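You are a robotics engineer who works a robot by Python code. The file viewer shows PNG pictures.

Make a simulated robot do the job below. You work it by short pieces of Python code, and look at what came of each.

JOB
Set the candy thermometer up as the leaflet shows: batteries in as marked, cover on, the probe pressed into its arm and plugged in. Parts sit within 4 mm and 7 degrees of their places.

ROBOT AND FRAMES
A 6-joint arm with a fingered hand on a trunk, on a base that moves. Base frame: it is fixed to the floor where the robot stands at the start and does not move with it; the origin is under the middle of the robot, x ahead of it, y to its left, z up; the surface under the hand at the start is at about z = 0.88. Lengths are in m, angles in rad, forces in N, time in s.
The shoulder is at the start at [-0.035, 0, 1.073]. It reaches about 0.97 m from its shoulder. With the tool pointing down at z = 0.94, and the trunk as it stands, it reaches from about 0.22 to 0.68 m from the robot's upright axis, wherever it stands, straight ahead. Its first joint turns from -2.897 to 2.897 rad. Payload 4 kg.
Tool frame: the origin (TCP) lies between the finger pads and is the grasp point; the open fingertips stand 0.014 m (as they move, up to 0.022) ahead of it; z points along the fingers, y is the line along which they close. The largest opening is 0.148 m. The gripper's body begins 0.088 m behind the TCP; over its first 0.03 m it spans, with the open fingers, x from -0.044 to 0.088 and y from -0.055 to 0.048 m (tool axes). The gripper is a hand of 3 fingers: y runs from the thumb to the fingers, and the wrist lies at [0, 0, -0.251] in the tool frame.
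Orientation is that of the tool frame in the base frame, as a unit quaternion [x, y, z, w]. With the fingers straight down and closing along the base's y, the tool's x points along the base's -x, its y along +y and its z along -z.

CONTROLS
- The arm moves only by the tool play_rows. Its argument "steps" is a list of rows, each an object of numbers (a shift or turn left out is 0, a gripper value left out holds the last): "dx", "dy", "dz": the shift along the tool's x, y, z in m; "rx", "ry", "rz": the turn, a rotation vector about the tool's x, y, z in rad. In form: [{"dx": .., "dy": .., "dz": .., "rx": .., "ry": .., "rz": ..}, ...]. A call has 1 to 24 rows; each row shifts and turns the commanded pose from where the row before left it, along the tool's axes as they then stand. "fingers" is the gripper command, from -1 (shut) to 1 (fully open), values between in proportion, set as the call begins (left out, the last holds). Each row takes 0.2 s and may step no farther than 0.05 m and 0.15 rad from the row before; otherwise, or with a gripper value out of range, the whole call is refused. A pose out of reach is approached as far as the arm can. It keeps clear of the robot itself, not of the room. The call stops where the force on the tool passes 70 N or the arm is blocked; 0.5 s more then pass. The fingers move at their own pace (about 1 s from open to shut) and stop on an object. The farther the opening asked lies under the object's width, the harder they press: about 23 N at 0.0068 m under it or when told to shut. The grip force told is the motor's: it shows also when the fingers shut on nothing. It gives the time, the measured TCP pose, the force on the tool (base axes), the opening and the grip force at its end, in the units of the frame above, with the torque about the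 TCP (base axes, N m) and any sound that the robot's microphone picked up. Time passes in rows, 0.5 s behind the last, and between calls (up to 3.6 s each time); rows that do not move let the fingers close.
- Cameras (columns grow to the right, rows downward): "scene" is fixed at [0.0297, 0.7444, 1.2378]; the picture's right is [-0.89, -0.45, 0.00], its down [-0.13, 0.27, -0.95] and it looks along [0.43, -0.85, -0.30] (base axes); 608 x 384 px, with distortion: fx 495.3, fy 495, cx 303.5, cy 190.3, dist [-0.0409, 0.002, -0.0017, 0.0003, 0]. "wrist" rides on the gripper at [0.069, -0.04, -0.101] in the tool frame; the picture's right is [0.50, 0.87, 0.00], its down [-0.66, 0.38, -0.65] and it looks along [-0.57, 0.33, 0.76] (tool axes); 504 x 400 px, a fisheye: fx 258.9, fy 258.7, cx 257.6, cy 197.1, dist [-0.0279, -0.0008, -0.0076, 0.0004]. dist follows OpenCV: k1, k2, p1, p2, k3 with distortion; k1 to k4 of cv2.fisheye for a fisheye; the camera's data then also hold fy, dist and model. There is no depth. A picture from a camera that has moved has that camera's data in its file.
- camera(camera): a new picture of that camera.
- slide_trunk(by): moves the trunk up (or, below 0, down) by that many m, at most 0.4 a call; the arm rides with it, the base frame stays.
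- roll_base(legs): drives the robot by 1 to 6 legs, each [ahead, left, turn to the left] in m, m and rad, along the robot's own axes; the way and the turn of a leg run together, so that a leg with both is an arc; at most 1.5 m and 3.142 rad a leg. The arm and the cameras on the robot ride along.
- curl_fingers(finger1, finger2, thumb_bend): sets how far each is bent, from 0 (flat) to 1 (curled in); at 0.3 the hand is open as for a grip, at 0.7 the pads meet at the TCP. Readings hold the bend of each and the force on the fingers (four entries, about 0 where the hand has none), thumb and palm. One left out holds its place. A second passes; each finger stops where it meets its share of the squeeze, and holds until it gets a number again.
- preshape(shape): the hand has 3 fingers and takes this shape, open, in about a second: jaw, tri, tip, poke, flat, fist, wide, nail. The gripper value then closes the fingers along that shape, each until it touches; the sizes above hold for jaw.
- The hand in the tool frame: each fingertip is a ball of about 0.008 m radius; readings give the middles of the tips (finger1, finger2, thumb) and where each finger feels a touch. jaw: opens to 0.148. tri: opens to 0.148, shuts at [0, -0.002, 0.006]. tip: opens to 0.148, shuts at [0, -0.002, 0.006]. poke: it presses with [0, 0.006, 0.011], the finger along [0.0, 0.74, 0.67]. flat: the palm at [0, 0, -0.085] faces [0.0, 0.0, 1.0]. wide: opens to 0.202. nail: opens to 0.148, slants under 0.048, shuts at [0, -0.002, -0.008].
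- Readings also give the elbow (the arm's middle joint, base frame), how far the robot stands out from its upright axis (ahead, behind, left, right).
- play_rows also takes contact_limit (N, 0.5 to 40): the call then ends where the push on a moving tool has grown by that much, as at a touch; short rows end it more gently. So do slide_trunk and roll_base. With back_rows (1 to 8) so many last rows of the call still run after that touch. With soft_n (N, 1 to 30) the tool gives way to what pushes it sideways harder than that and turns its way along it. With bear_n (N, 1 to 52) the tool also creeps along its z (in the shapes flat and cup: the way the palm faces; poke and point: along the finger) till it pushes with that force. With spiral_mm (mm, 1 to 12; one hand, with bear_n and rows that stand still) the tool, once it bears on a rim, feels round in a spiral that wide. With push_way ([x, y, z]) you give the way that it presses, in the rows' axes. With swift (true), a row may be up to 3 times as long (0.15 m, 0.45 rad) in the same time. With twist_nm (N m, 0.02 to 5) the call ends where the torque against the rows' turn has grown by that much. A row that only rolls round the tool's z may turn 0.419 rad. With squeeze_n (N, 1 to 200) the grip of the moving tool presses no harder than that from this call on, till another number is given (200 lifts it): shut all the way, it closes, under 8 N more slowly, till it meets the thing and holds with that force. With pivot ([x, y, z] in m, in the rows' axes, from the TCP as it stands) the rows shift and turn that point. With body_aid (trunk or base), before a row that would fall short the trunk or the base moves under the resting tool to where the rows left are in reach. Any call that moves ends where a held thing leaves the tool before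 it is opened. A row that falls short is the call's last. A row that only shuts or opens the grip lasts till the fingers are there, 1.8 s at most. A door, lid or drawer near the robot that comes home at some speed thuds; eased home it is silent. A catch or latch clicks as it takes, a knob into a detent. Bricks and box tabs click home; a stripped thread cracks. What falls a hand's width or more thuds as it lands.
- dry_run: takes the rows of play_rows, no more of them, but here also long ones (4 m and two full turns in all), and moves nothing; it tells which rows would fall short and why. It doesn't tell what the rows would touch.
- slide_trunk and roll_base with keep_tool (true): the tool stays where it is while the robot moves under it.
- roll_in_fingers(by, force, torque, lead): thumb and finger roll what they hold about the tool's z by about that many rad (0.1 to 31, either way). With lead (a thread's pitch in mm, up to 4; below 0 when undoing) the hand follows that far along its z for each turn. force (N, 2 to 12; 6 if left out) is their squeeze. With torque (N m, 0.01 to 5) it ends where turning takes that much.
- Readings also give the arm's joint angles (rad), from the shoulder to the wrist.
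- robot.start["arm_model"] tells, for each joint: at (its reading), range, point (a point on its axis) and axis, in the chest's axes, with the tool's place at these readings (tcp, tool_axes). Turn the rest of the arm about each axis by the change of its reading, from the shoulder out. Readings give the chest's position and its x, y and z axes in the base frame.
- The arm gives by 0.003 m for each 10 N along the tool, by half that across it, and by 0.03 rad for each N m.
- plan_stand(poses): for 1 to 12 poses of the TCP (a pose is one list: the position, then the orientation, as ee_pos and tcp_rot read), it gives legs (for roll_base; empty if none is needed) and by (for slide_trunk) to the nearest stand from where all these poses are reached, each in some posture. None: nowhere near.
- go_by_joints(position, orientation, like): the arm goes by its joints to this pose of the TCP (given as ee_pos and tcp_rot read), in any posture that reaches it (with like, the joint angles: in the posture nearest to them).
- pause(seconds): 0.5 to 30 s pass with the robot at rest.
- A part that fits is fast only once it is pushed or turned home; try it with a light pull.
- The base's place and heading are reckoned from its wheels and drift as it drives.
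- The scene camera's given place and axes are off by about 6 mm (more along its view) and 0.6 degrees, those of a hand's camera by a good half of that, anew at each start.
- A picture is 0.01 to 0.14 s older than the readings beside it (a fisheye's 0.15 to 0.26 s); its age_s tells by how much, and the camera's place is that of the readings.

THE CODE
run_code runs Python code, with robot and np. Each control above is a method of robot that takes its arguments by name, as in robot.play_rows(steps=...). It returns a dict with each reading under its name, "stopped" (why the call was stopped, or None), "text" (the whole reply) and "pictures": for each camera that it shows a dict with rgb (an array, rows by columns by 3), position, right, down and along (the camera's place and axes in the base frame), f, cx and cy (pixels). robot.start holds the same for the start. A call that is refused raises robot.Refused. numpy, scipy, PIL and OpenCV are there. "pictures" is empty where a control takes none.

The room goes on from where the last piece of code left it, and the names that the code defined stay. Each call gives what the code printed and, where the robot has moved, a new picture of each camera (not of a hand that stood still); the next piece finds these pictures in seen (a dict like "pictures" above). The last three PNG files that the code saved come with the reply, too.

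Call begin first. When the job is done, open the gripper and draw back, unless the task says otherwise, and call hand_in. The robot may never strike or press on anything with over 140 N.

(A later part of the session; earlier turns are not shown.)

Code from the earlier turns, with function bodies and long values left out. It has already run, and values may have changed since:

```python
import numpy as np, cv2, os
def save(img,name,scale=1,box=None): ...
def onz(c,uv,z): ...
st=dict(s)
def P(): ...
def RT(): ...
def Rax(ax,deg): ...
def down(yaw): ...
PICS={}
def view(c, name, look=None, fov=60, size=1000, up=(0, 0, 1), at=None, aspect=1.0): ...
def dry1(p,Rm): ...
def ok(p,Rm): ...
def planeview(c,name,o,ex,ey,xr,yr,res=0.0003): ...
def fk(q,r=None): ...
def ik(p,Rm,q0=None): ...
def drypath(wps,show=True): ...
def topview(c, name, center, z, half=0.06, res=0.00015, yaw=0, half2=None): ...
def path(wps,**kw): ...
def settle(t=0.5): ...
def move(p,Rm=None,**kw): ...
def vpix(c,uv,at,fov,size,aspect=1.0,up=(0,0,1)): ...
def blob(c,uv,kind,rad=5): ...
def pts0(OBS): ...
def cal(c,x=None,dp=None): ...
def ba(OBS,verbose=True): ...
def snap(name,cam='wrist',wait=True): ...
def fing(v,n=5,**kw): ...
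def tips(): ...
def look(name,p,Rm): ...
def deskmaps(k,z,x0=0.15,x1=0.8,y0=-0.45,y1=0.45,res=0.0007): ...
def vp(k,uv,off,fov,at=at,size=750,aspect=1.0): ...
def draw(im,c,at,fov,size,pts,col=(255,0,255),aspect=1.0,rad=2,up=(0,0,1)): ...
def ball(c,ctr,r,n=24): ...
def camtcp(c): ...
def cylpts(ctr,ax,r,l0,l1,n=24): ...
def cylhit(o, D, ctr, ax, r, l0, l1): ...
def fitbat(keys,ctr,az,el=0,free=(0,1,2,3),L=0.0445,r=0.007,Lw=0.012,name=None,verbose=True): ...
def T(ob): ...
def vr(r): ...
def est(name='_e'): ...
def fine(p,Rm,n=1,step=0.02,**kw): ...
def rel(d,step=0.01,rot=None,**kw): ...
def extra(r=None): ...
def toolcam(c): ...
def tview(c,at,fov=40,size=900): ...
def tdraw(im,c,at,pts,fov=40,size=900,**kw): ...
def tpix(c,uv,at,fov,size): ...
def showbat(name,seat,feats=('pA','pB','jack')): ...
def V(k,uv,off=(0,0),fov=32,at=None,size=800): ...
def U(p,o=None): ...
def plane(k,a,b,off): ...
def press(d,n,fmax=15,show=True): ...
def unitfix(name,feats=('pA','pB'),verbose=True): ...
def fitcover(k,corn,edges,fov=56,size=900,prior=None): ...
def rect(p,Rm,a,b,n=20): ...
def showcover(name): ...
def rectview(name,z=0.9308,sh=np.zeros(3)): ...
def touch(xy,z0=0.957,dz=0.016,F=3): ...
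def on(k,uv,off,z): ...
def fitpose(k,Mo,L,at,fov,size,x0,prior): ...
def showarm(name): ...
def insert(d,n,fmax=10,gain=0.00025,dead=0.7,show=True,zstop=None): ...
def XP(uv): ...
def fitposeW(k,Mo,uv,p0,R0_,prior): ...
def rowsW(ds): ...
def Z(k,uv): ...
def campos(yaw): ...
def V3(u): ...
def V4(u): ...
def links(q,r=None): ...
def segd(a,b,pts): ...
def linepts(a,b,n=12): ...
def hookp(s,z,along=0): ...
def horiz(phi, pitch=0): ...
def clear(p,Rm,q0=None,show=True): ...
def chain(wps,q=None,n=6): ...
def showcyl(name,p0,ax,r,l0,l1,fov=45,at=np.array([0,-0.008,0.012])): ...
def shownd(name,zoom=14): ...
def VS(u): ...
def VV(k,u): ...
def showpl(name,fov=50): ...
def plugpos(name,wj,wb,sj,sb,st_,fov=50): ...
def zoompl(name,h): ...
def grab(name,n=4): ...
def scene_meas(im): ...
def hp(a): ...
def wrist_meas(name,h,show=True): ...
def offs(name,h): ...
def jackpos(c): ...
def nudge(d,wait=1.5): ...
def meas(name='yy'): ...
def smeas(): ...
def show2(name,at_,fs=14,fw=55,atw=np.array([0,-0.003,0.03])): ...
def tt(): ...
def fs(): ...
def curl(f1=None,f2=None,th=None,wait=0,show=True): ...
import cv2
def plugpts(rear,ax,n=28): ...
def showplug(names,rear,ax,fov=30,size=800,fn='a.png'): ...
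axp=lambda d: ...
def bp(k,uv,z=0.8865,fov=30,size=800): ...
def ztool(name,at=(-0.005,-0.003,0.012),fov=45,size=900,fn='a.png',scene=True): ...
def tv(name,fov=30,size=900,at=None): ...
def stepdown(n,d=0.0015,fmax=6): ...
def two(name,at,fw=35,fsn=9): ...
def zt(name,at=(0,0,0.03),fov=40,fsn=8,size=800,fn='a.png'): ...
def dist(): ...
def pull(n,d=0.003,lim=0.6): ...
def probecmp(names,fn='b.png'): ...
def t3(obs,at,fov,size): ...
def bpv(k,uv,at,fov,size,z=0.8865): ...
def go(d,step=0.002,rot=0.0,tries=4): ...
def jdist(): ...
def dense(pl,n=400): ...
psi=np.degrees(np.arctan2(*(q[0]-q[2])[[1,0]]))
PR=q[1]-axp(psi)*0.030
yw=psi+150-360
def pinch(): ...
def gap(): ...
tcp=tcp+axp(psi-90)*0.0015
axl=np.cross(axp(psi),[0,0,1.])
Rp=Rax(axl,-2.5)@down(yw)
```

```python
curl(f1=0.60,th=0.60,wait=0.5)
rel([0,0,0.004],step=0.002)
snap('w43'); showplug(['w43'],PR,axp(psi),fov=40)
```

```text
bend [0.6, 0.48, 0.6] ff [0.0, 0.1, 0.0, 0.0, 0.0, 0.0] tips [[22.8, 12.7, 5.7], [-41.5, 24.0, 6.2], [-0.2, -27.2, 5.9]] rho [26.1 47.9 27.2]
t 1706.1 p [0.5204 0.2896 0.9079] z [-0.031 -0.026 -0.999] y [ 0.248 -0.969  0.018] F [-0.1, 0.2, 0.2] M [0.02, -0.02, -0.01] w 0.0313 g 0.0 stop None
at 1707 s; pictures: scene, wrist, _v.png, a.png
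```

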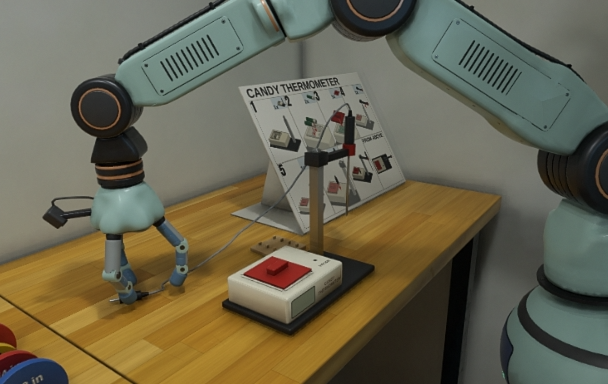

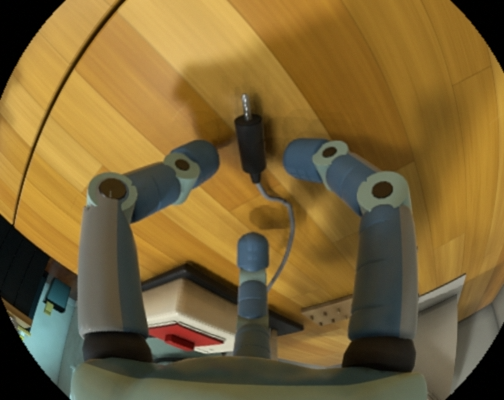

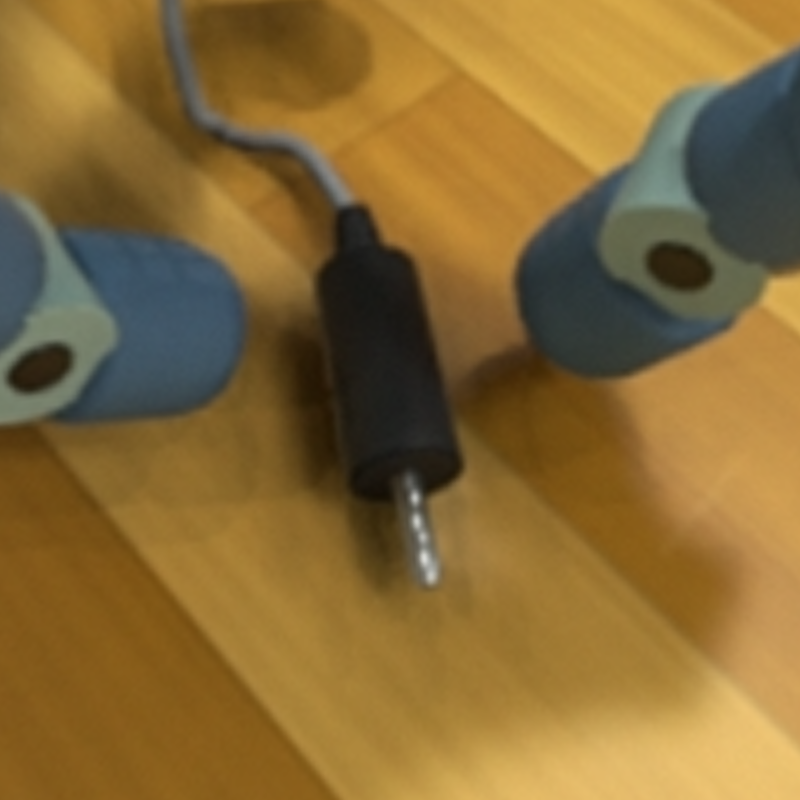

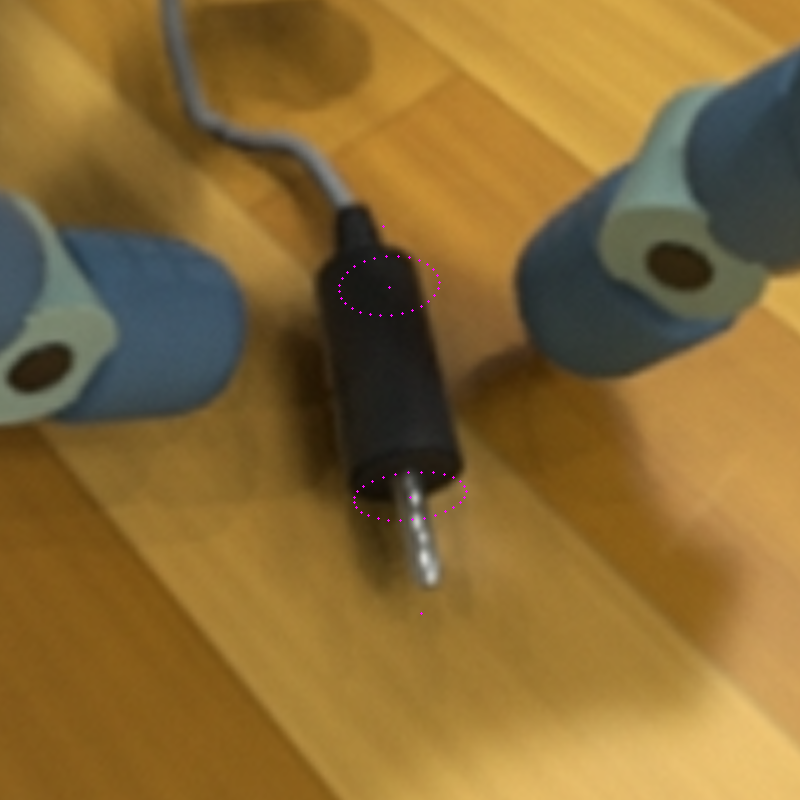

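```python
at=PR+axp(psi)*0.017
q=np.array([bpv('w43',u,at,40,800,0.887) for u in [(430,588),(407,474),(353,212)]]); print(q,np.linalg.norm(np.diff(q,axis=0),axis=1))
psi=np.degrees(np.arctan2(*(q[0]-q[2])[[1,0]])); PR=q[1]-axp(psi)*0.030; print(psi,PR)
yw=psi+150-360
tcp=PR+axp(psi)*(0.008-0.0075); axl=np.cross(axp(psi),[0,0,1.]); Rp=Rax(axl,-1.0)@down(yw)
tcp[2]=0.898; fine(tcp,Rp,n=2,step=0.002)
for i in range(8):
    rel([0,0,-0.0008],step=0.0008); settle(0.5); ff=st['finger forces']; print(ff,st['mean force'])
    if max(ff[0],ff[1],ff[4])>1.0: break
for b in [0.635,0.655,0.68]:
    curl(f1=b,th=b,wait=0.5); print(st['mean force'],P()[2],gap())
settle(1); fs()
zt('w44',at=(0.009,-0.005,0.008),fov=36,fsn=9);
```

```text
[[0.549  0.3235 0.887 ]
 [0.5398 0.3126 0.887 ]
 [0.5139 0.2821 0.887 ]] [0.0143 0.0399]
49.656193085416675 [0.5204 0.2897 0.887 ]
est [0.52   0.2902 0.8979] err [-0.0006  0.0001 -0.0001] rot err deg [-0.12 -0.42  0.12] F [-0.6, 0.0, 0.2]
t 1710.0 p [0.5204 0.291  0.8972] z [-0.005 -0.017 -1.   ] y [ 0.339 -0.941  0.014] F [0.3, 0.2, -1.0] M [0.01, 0.0, 0.02] w 0.0313 g 0.1 stop None
[0.0, 0.0, 0.1, 0.0, 0.1, 0.1] [0.34, 0.14, 0.17]
t 1711.2 p [0.5206 0.2888 0.8973] z [-0.004 -0.015 -1.   ] y [ 0.337 -0.941  0.013] F [0.0, -0.4, 0.7] M [-0.01, -0.02, 0.0] w 0.0313 g 0.0 stop None
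[0.0, 0.1, 0.0, 0.1, 0.0, 0.0] [-0.07, -0.32, -0.21]
t 1712.3 p [0.5204 0.2907 0.8955] z [-0.005 -0.015 -1.   ] y [ 0.339 -0.941  0.012] F [0.3, 0.3, 0.0] M [0.0, -0.04, 0.01] w 0.0313 g 0.2 stop None
[0.1, 0.1, 0.1, 0.0, 0.1, 0.0] [0.26, -0.1, 0.25]
t 1713.5 p [0.5204 0.2901 0.8963] z [-0.005 -0.015 -1.   ] y [ 0.339 -0.941  0.012] F [1.0, 0.1, -0.1] M [-0.02, -0.01, -0.01] w 0.0311 g 0.0 stop None
[0.1, 0.0, 0.0, 0.0, 0.1, 0.0] [0.04, -0.13, 0.11]
t 1714.9 p [0.5206 0.2884 0.893 ] z [-0.004 -0.015 -1.   ] y [ 0.337 -0.941  0.013] F [0.2, 0.0, 1.7] M [0.05, -0.01, 0.02] w 0.0314 g 0.8 stop None
[0.2, 0.1, 0.1, 0.0, 4.2, 0.1] [0.49, 0.27, 3.17]
bend [0.62, 0.48, 0.63] ff [0.1, 0.0, 0.0, 0.0, 2.7, 0.1] tips [[18.1, 13.1, 4.3], [-41.5, 24.0, 6.2], [0.4, -19.6, 5.0]] rho [22.3 47.9 19.6]
[1.24, 0.59, 2.88] 0.8944 37.18964909756477
bend [0.64, 0.48, 0.68] ff [0.0, 0.0, 0.1, 0.1, 6.6, 0.0] tips [[15.6, 10.7, 5.9], [-41.5, 24.0, 6.2], [-0.5, -13.9, 8.4]] rho [18.9 47.9 13.9]
[-0.47, 1.74, 5.84] 0.8961 29.506270520009807
bend [0.68, 0.48, 0.63] ff [9.4, 0.0, 0.1, 0.1, 6.6, 0.0] tips [[12.4, 4.4, 6.7], [-41.5, 24.0, 6.2], [0.3, -16.6, 2.8]] rho [13.2 47.9 16.6]
[0.35, -1.23, 3.45] 0.8945 24.548319698097465
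bend [0.68, 0.48, 0.63] ff [9.4, 0.0, 0.0, 0.0, 6.6, 0.0] tips [[12.4, 4.4, 6.7], [-41.5, 24.0, 6.2], [0.3, -16.6, 2.8]] rho [13.2 47.9 16.6]
at 1723 s; pictures: scene, wrist, _v.png, a.png
```

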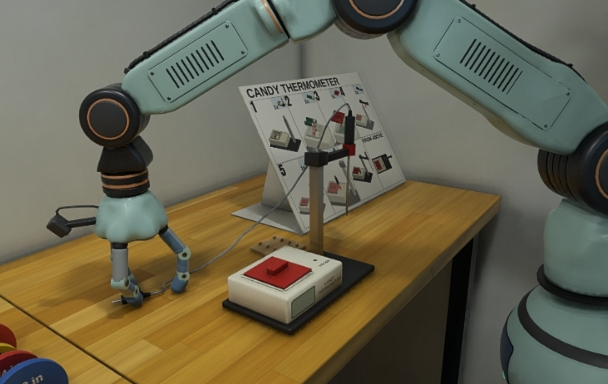

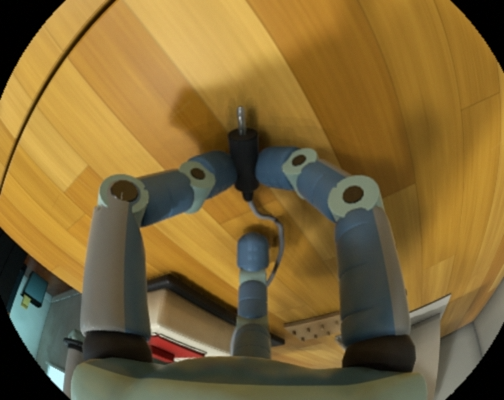

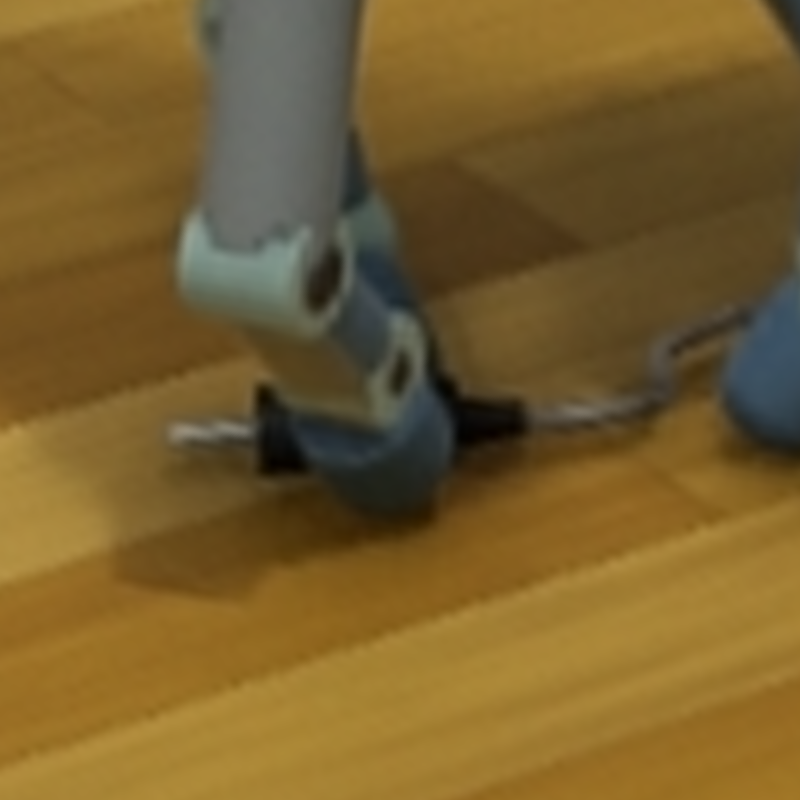

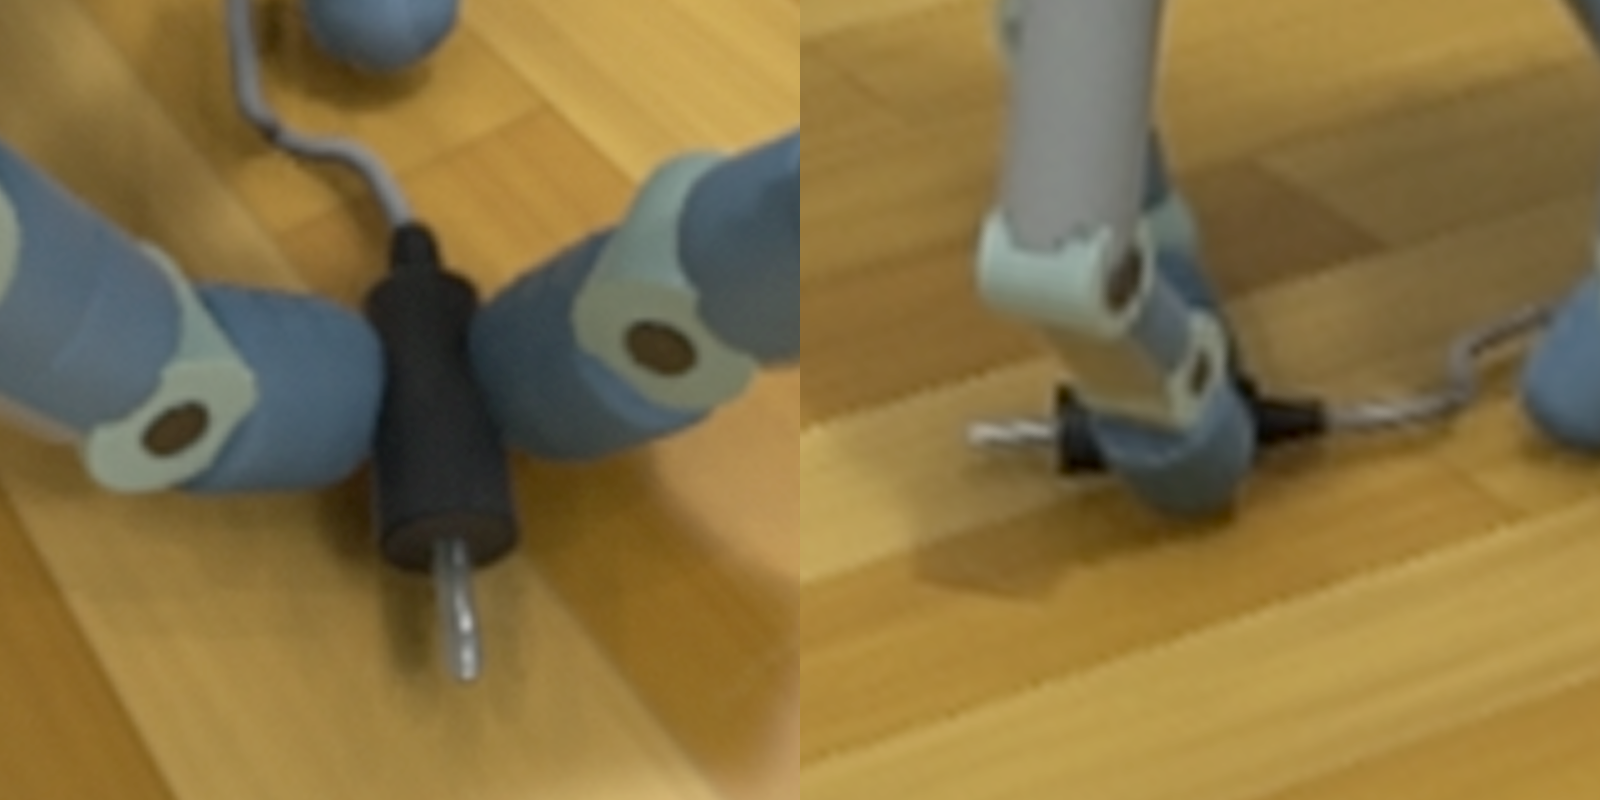

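```python
go([0,0,0.005],step=0.001); settle(1); fs(); print(gap())
go([0,0,0.006],step=0.001); settle(1); fs(); print(gap())
zt('w45',at=(0.009,-0.005,0.008),fov=36,fsn=9);
```

```text
t 1724.0 p [0.5204 0.2895 0.8997] z [-0.005 -0.015 -1.   ] y [ 0.339 -0.941  0.012] F [0.1, 0.6, -0.1] M [0.01, 0.01, 0.0] w 0.0093 g 6.6 stop None
bend [0.67, 0.48, 0.63] ff [6.6, 0.0, 0.0, 0.0, 6.9, 0.1] tips [[13.0, 2.4, 5.6], [-41.5, 24.0, 6.2], [0.3, -16.6, 2.8]] rho [13.2 47.9 16.6]
23.024552112907646
t 1726.8 p [0.5202 0.2904 0.9055] z [-0.005 -0.015 -1.   ] y [ 0.341 -0.94   0.012] F [-0.2, 0.4, -0.5] M [-0.02, -0.02, 0.02] w 0.0092 g 6.6 stop None
bend [0.67, 0.48, 0.63] ff [6.6, 0.0, 0.0, 0.1, 6.7, 0.0] tips [[13.0, 2.4, 5.6], [-41.5, 24.0, 6.2], [0.3, -16.6, 2.8]] rho [13.2 47.9 16.6]
23.024552112907646
at 1728 s; pictures: scene, wrist, _v.png, a.png
```

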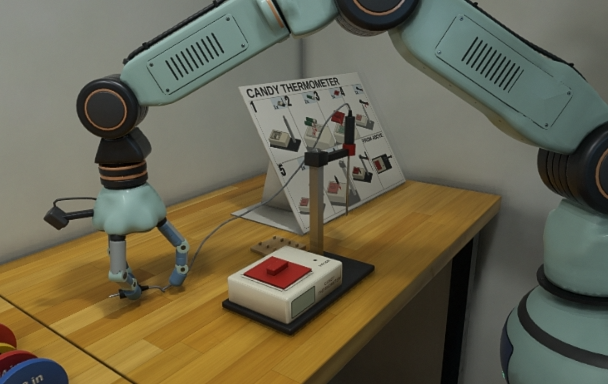

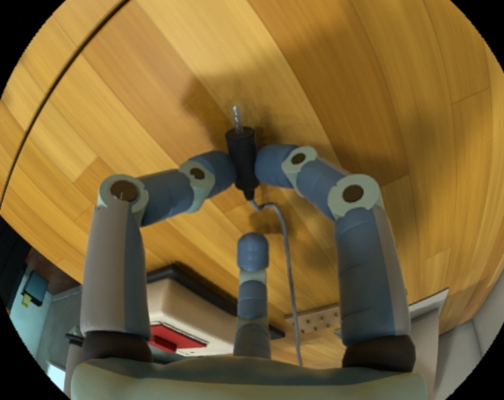

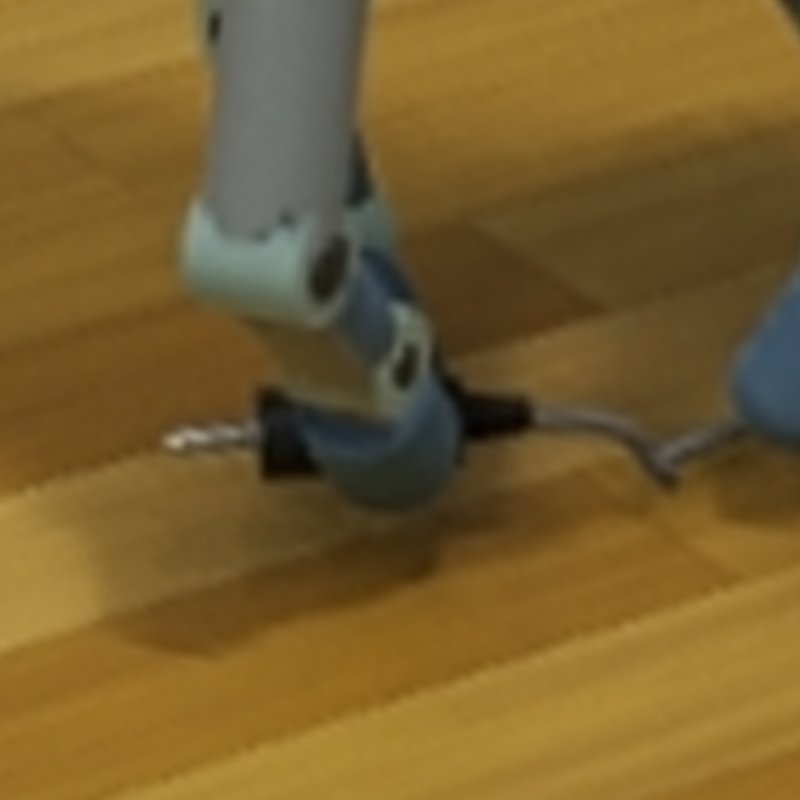

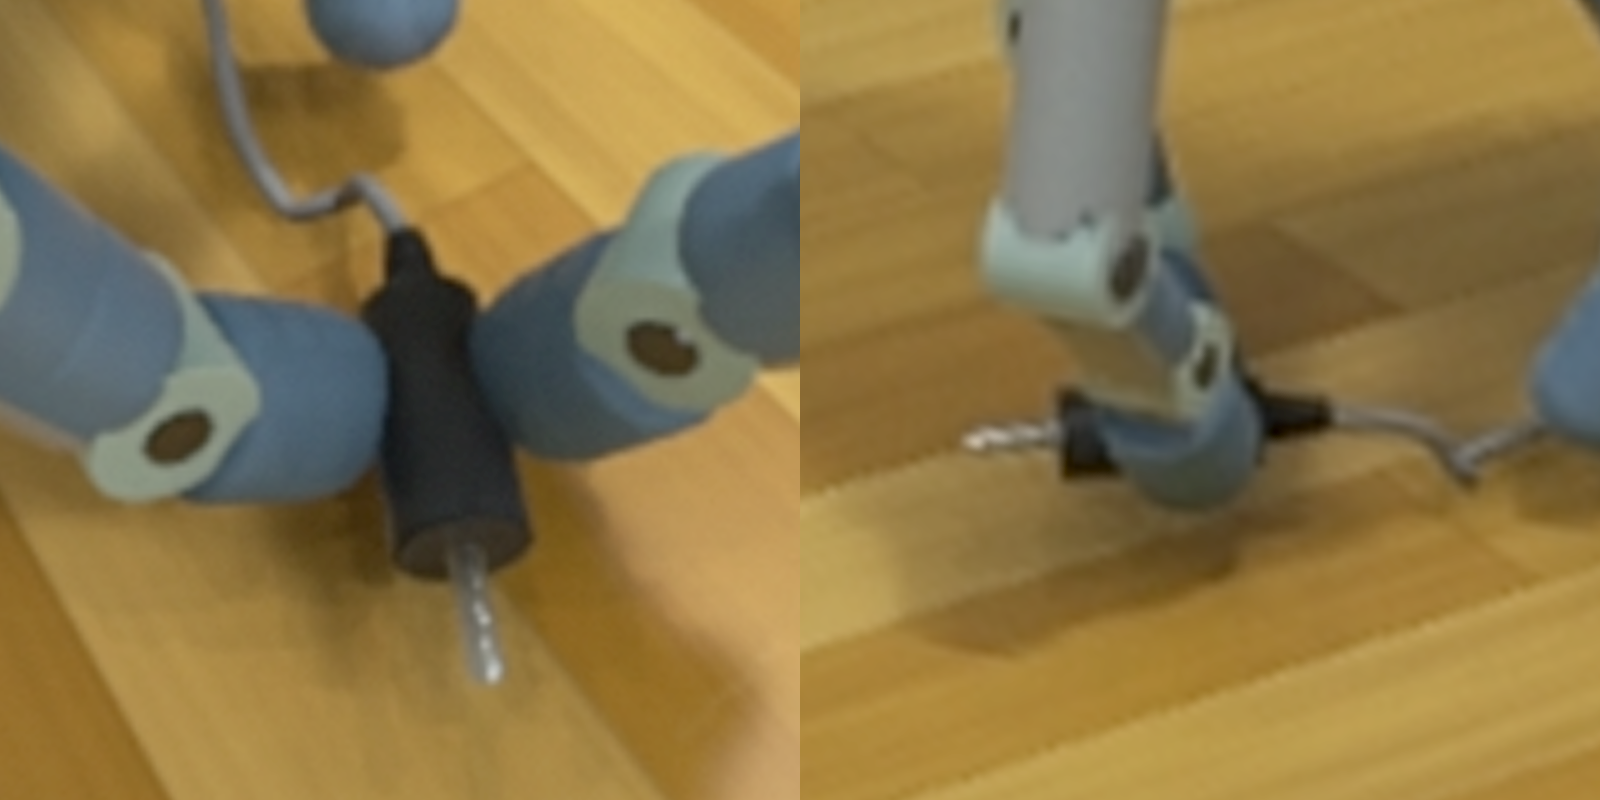

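```python
def tool_onz(k,uv,at,fov,size,z):
    c=toolcam(PICS[k]); return onz(c,tpix(PICS[k],uv,np.array(at,float),fov,size),z)
at_=(0.009,-0.005,0.008)
qq=np.array([tool_onz('w45',u,at_,36,800,0.0098) for u in [(490,683),(463,548),(405,235)]]); print(qq*1000,np.linalg.norm(np.diff(qq,axis=0),axis=1))
axT=qq[0]-qq[2]; axT/=np.linalg.norm(axT); rearT=qq[1]-axT*0.03; print(axT,rearT*1000,'pinch from rear',(pinch()-rearT)@axT)
w_=RT()@axT; cur=np.degrees(np.arctan2(w_[1],w_[0])); print(cur)
yw2=yw+(80.75-cur); Rh=down(yw2); print(yw2)
HC=np.array([0.3365,0.2219,0.946])
tcp=HC+np.array([0,0,0.0065+0.012])-Rh@(rearT+axT*0.013); print(tcp)
chain([(np.array([0.45,0.26,0.978]),Rh),(tcp,Rh)])
go([-0.02,-0.015,0.03],step=0.003)
go([-0.03,-0.01,0.043],step=0.003)
move(np.array([0.40,0.245,0.98]),Rh,step=0.004,rstep=0.03); fs()
zt('w46',at=(0.009,-0.005,0.012),fov=70,fsn=16);
```

```text
[[ 31.8765 -26.2011   9.8   ]
 [ 20.58   -17.9811   9.8   ]
 [-12.787    5.6436   9.8   ]] [0.014  0.0409]
[ 0.8142 -0.5805  0.    ] [-3.847  -0.5649  9.8   ] pinch from rear 0.012340844810390024
55.40974202080297
-135.0035489353863
[0.3375 0.2114 0.9743]
[0.45  0.26  0.978] q [-0.52  0.41  0.    1.54 -0.1   1.05  1.35] err 0.0 elbow [0.18 0.09 1.37] {'stand': [0.257, 0.255, 0.24, 0.203], 'leaf': [0.464, 0.4, 0.337, 0.304]}
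[0.337 0.211 0.974] q [-0.55  0.13  0.    2.   -0.12  0.87  1.41] err 0.0 elbow [0.1  0.05 1.42] {'stand': [0.308, 0.286, 0.193, 0.122], 'leaf': [0.489, 0.463, 0.347, 0.293]}
t 1731.5 p [0.5005 0.2762 0.9338] z [-0.003 -0.015 -1.   ] y [ 0.341 -0.94   0.013] F [0.7, -0.1, -0.3] M [0.0, 0.01, 0.0] w 0.0092 g 6.5 stop None
t 1735.7 p [0.47   0.2646 0.9785] z [-0.005 -0.015 -1.   ] y [ 0.341 -0.94   0.012] F [0.5, -0.9, 0.4] M [-0.03, 0.0, 0.0] w 0.0092 g 6.4 stop None
t 1739.7 p [0.3992 0.2459 0.982 ] z [ 0.004  0.002 -1.   ] y [ 0.7   -0.714  0.002] F [-0.1, 0.8, -0.7] M [-0.01, -0.02, -0.01] w 0.009 g 6.5 stop None
bend [0.67, 0.48, 0.63] ff [6.4, 0.0, 0.0, 0.1, 6.7, 0.0] tips [[13.0, 2.4, 5.6], [-41.5, 24.0, 6.2], [0.3, -16.6, 2.8]] rho [13.2 47.9 16.6]
at 1741 s; pictures: scene, wrist, _v.png, a.png
```

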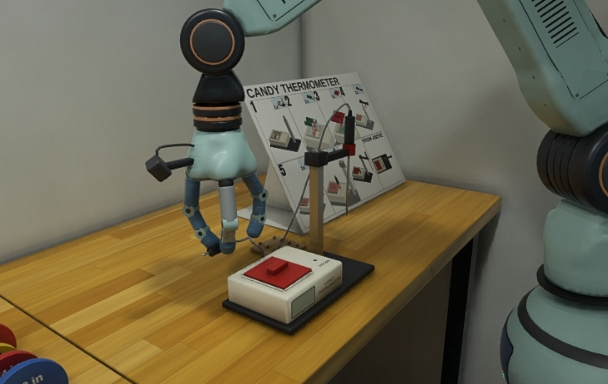

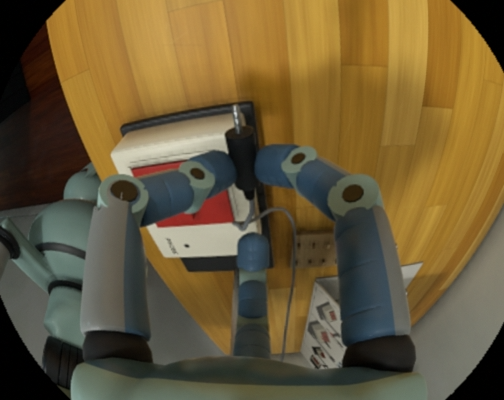

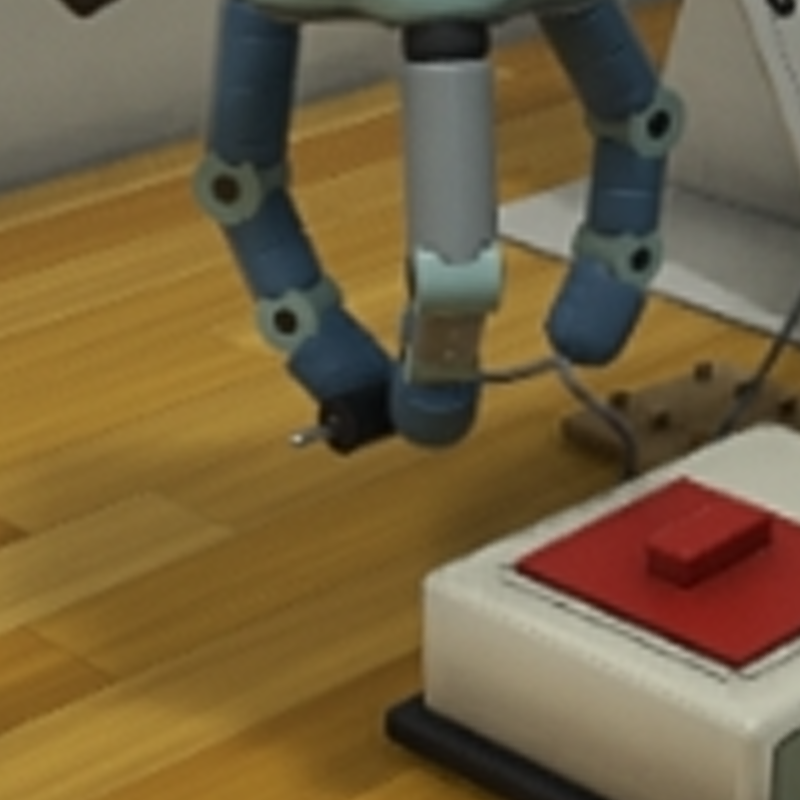

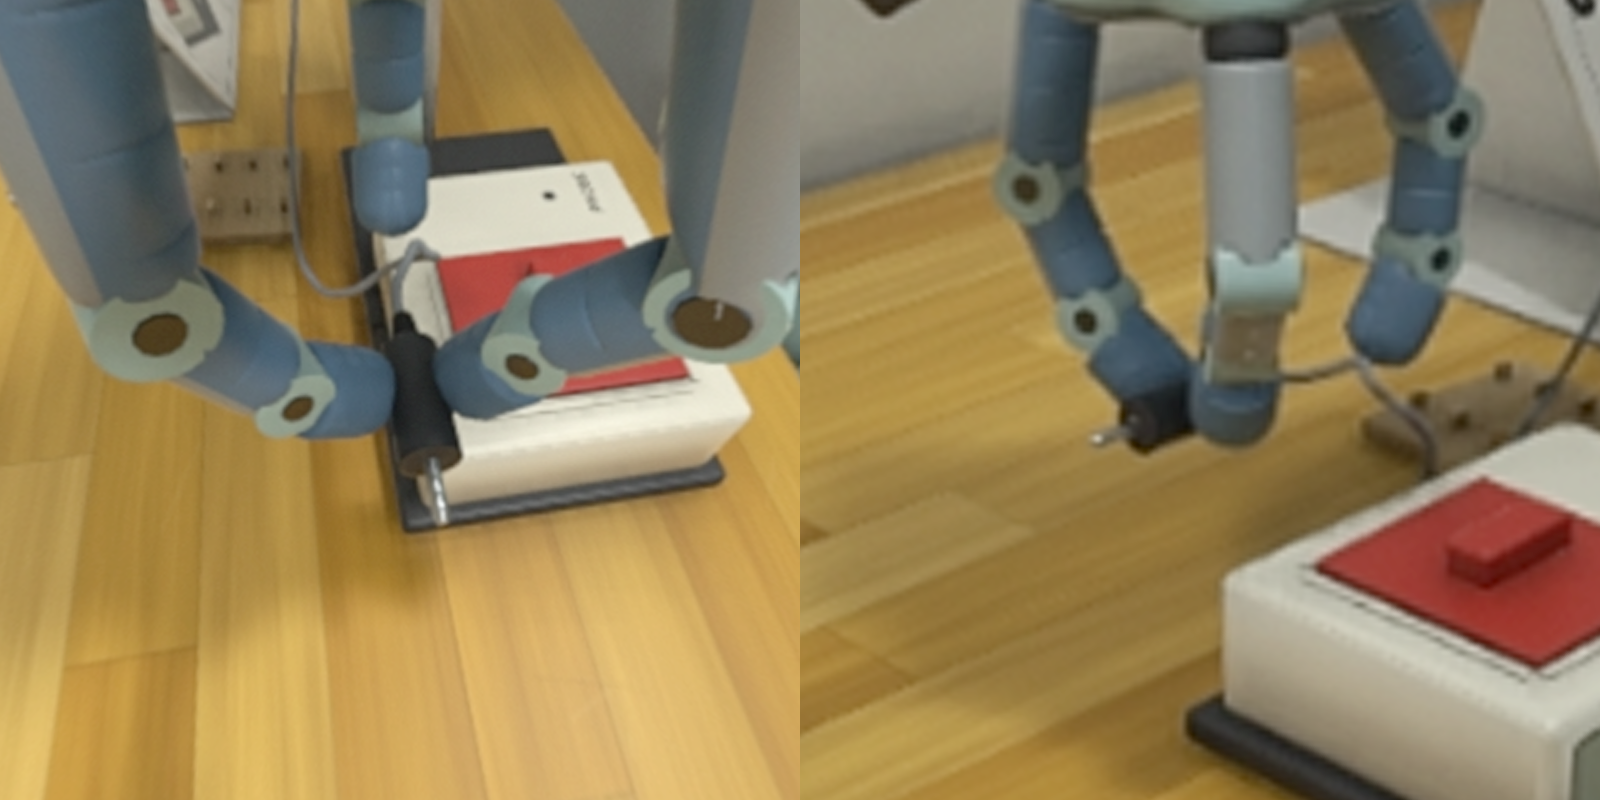

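```python
import inspect
print(P(), RT())
print(tt()); print(fs())
print({k:v for k,v in st.items() if k not in('pictures','text')})
```

```text
[0.3993 0.2459 0.982 ] [[ 0.7156  0.6985  0.0026]
 [ 0.6985 -0.7156 -0.0011]
 [ 0.0011  0.0026 -1.    ]]
[[ 0.013   0.0024  0.0056]
 [-0.0415  0.024   0.0062]
 [ 0.0003 -0.0166  0.0028]]
bend [0.67, 0.48, 0.63] ff [6.4, 0.0, 0.0, 0.0, 6.6, 0.0] tips [[13.0, 2.4, 5.6], [-41.5, 24.0, 6.2], [0.3, -16.6, 2.8]] rho [13.2 47.9 16.6]
None
{'stopped': None, 'time': 1740.8, 'ee_pos': [0.3993, 0.2459, 0.982], 'tcp_rot': [0.926, 0.377, 0.001, 0.001], 'ft_force': [-0.4, 0.0, -0.3], 'mean force': [-0.08, -0.01, 0.28], 'moment': [-0.03, 0.03, 0.01], 'gripper_width': 0.009, 'grip_force': 6.7, 'shape': 'fingers', 'bend': [0.67, 0.48, 0.63], 'finger forces': [6.4, 0.0, 0.0, 0.0, 6.6, 0.0], 'fingertips': [[0.013, 0.0024, 0.0056], [-0.0415, 0.024, 0.0062], [0.0003, -0.0166, 0.0028]], 'touch': [[0.0099, -0.002, 0.0077], None, [0.003, -0.0129, 0.0045]], 'joint angles': [-0.552, 0.29, 0.0, 1.738, -0.11, 0.969, 1.405], 'elbow': [0.1426, 0.0747, 1.3958], 'trunk travel left (down, up)': [-0.225, 0.092], 'robot x, y, heading': [-0.0025, 0.0015, -0.001], 'stands out': [0.457, 0.302, 0.353, 0.26], 'chest position': [-0.0639, 0.0013, 1.0768], 'chest axes': [[0.9857, 0.0, -0.1686], [0.0, 1.0, 0.0], [0.1686, 0.0, 0.9857]]}
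at 1741 s; pictures: none, as the robot has not moved
```

```python
out=zt('n0',at=(0.005,-0.007,0.015),fov=60,fsn=20,size=850,fn='a.png')
save(PICS['n0']['rgb'],'b.png')
save(cv2.resize(PICS['n0s']['rgb'],None,fx=2.5,fy=2.5,interpolation=cv2.INTER_CUBIC),'c.png')
print(axT,rearT,HC,tcp)
```

```text
[ 0.8142 -0.5805  0.    ] [-0.0038 -0.0006  0.0098] [0.3365 0.2219 0.946 ] [0.3375 0.2114 0.9743]
at 1741 s; pictures: scene, wrist, a.png, b.png, c.png
```

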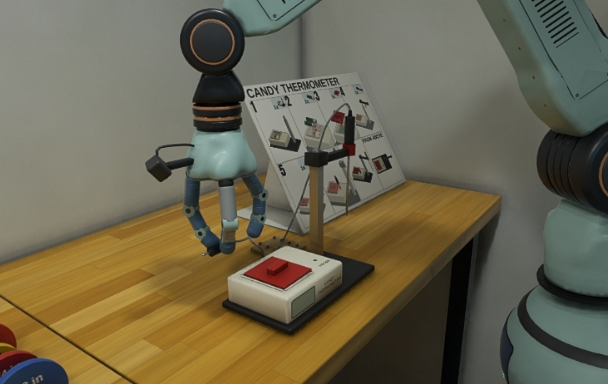

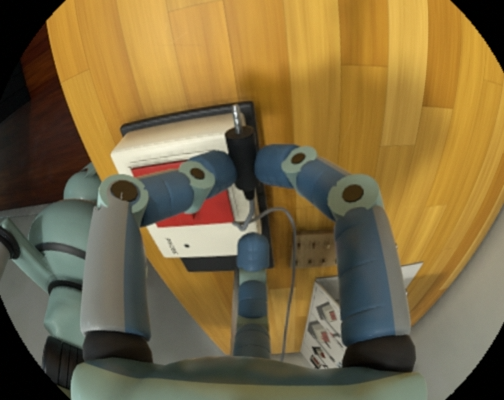

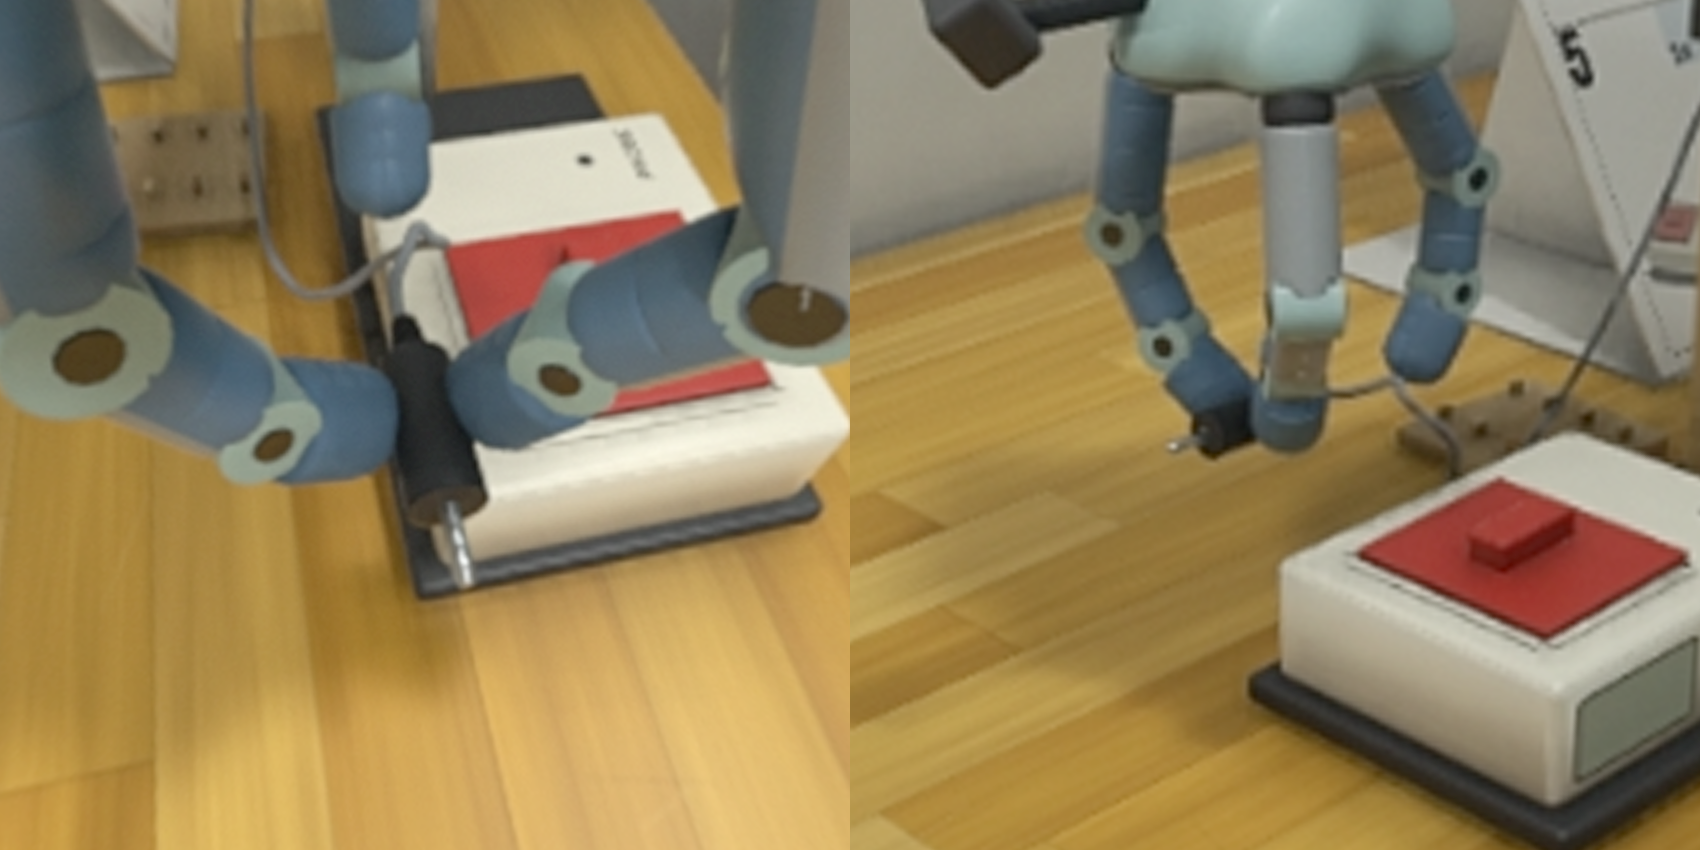

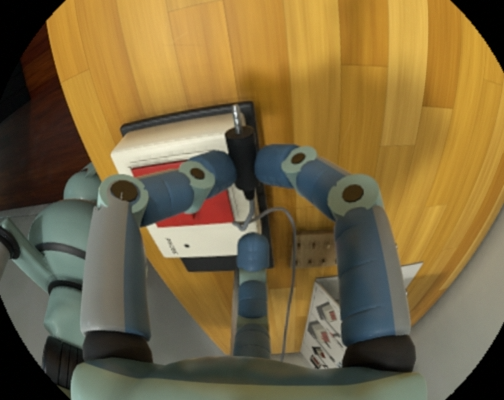

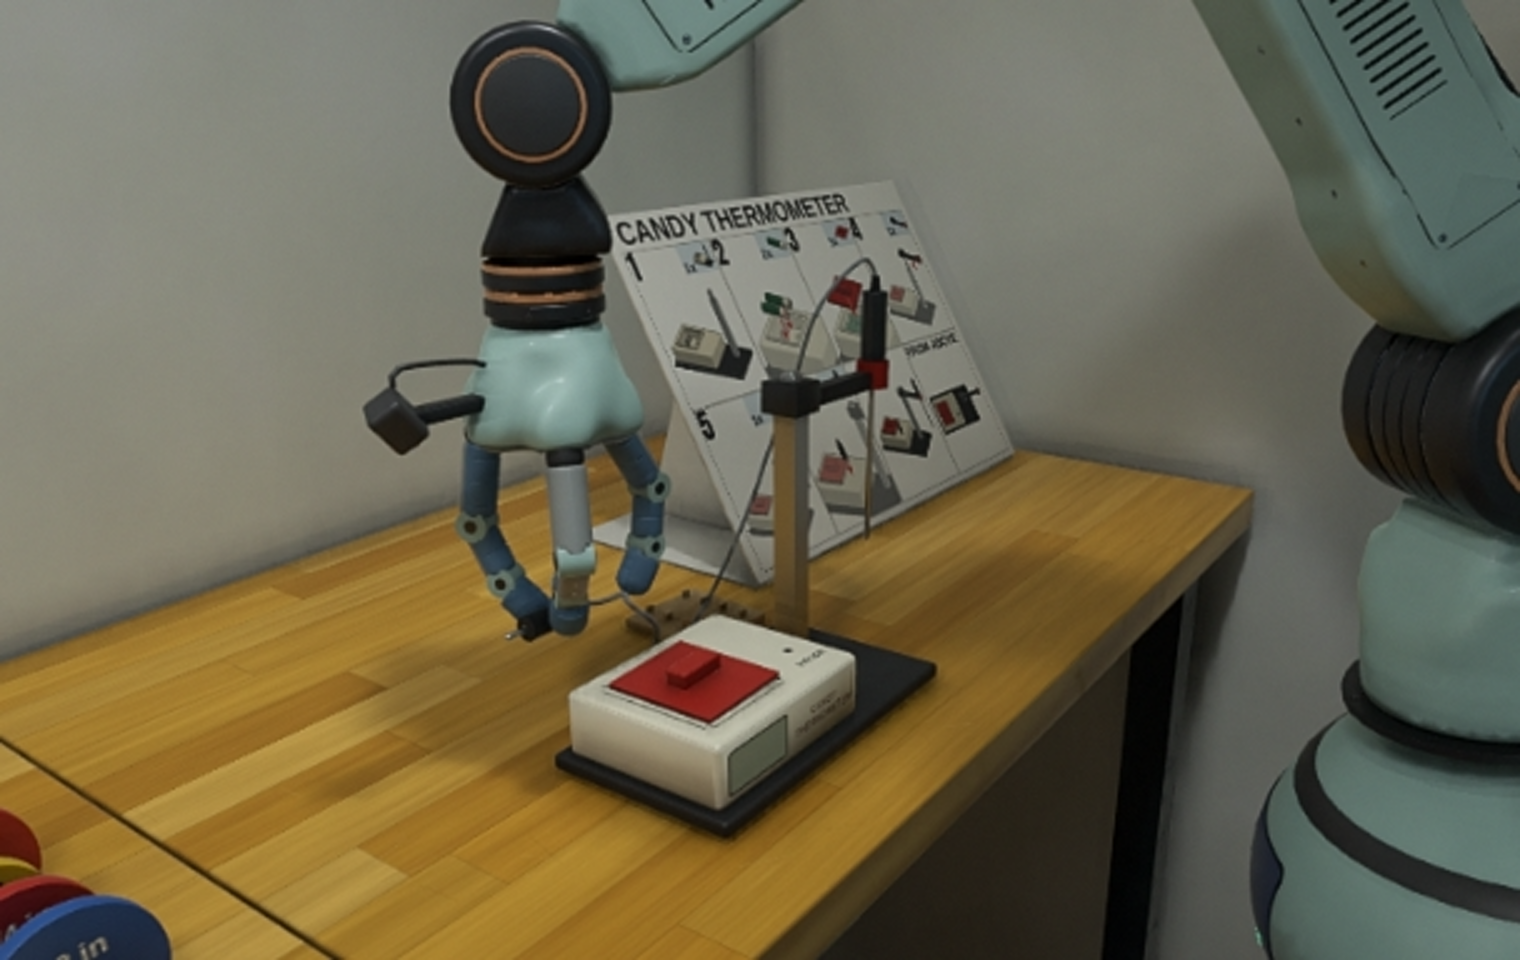

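```python
p0=P().copy()
go((tcp-p0)*np.array([0.5,0.5,0])+[0,0,0.003],step=0.003)
fs()
out=zt('n1',at=(0.005,-0.007,0.015),fov=60,fsn=20,size=850,fn='a.png')
```

```text
t 1744.0 p [0.3688 0.2297 0.9852] z [ 0.004 -0.    -1.   ] y [ 0.698 -0.716  0.003] F [-0.6, 0.2, 0.2] M [0.0, 0.0, -0.03] w 0.009 g 6.5 stop None
bend [0.67, 0.48, 0.63] ff [6.4, 0.1, 0.0, 0.1, 6.7, 0.1] tips [[13.0, 2.4, 5.6], [-41.5, 24.0, 6.2], [0.3, -16.6, 2.8]] rho [13.2 47.9 16.6]
at 1745 s; pictures: scene, wrist, _v.png, a.png
```

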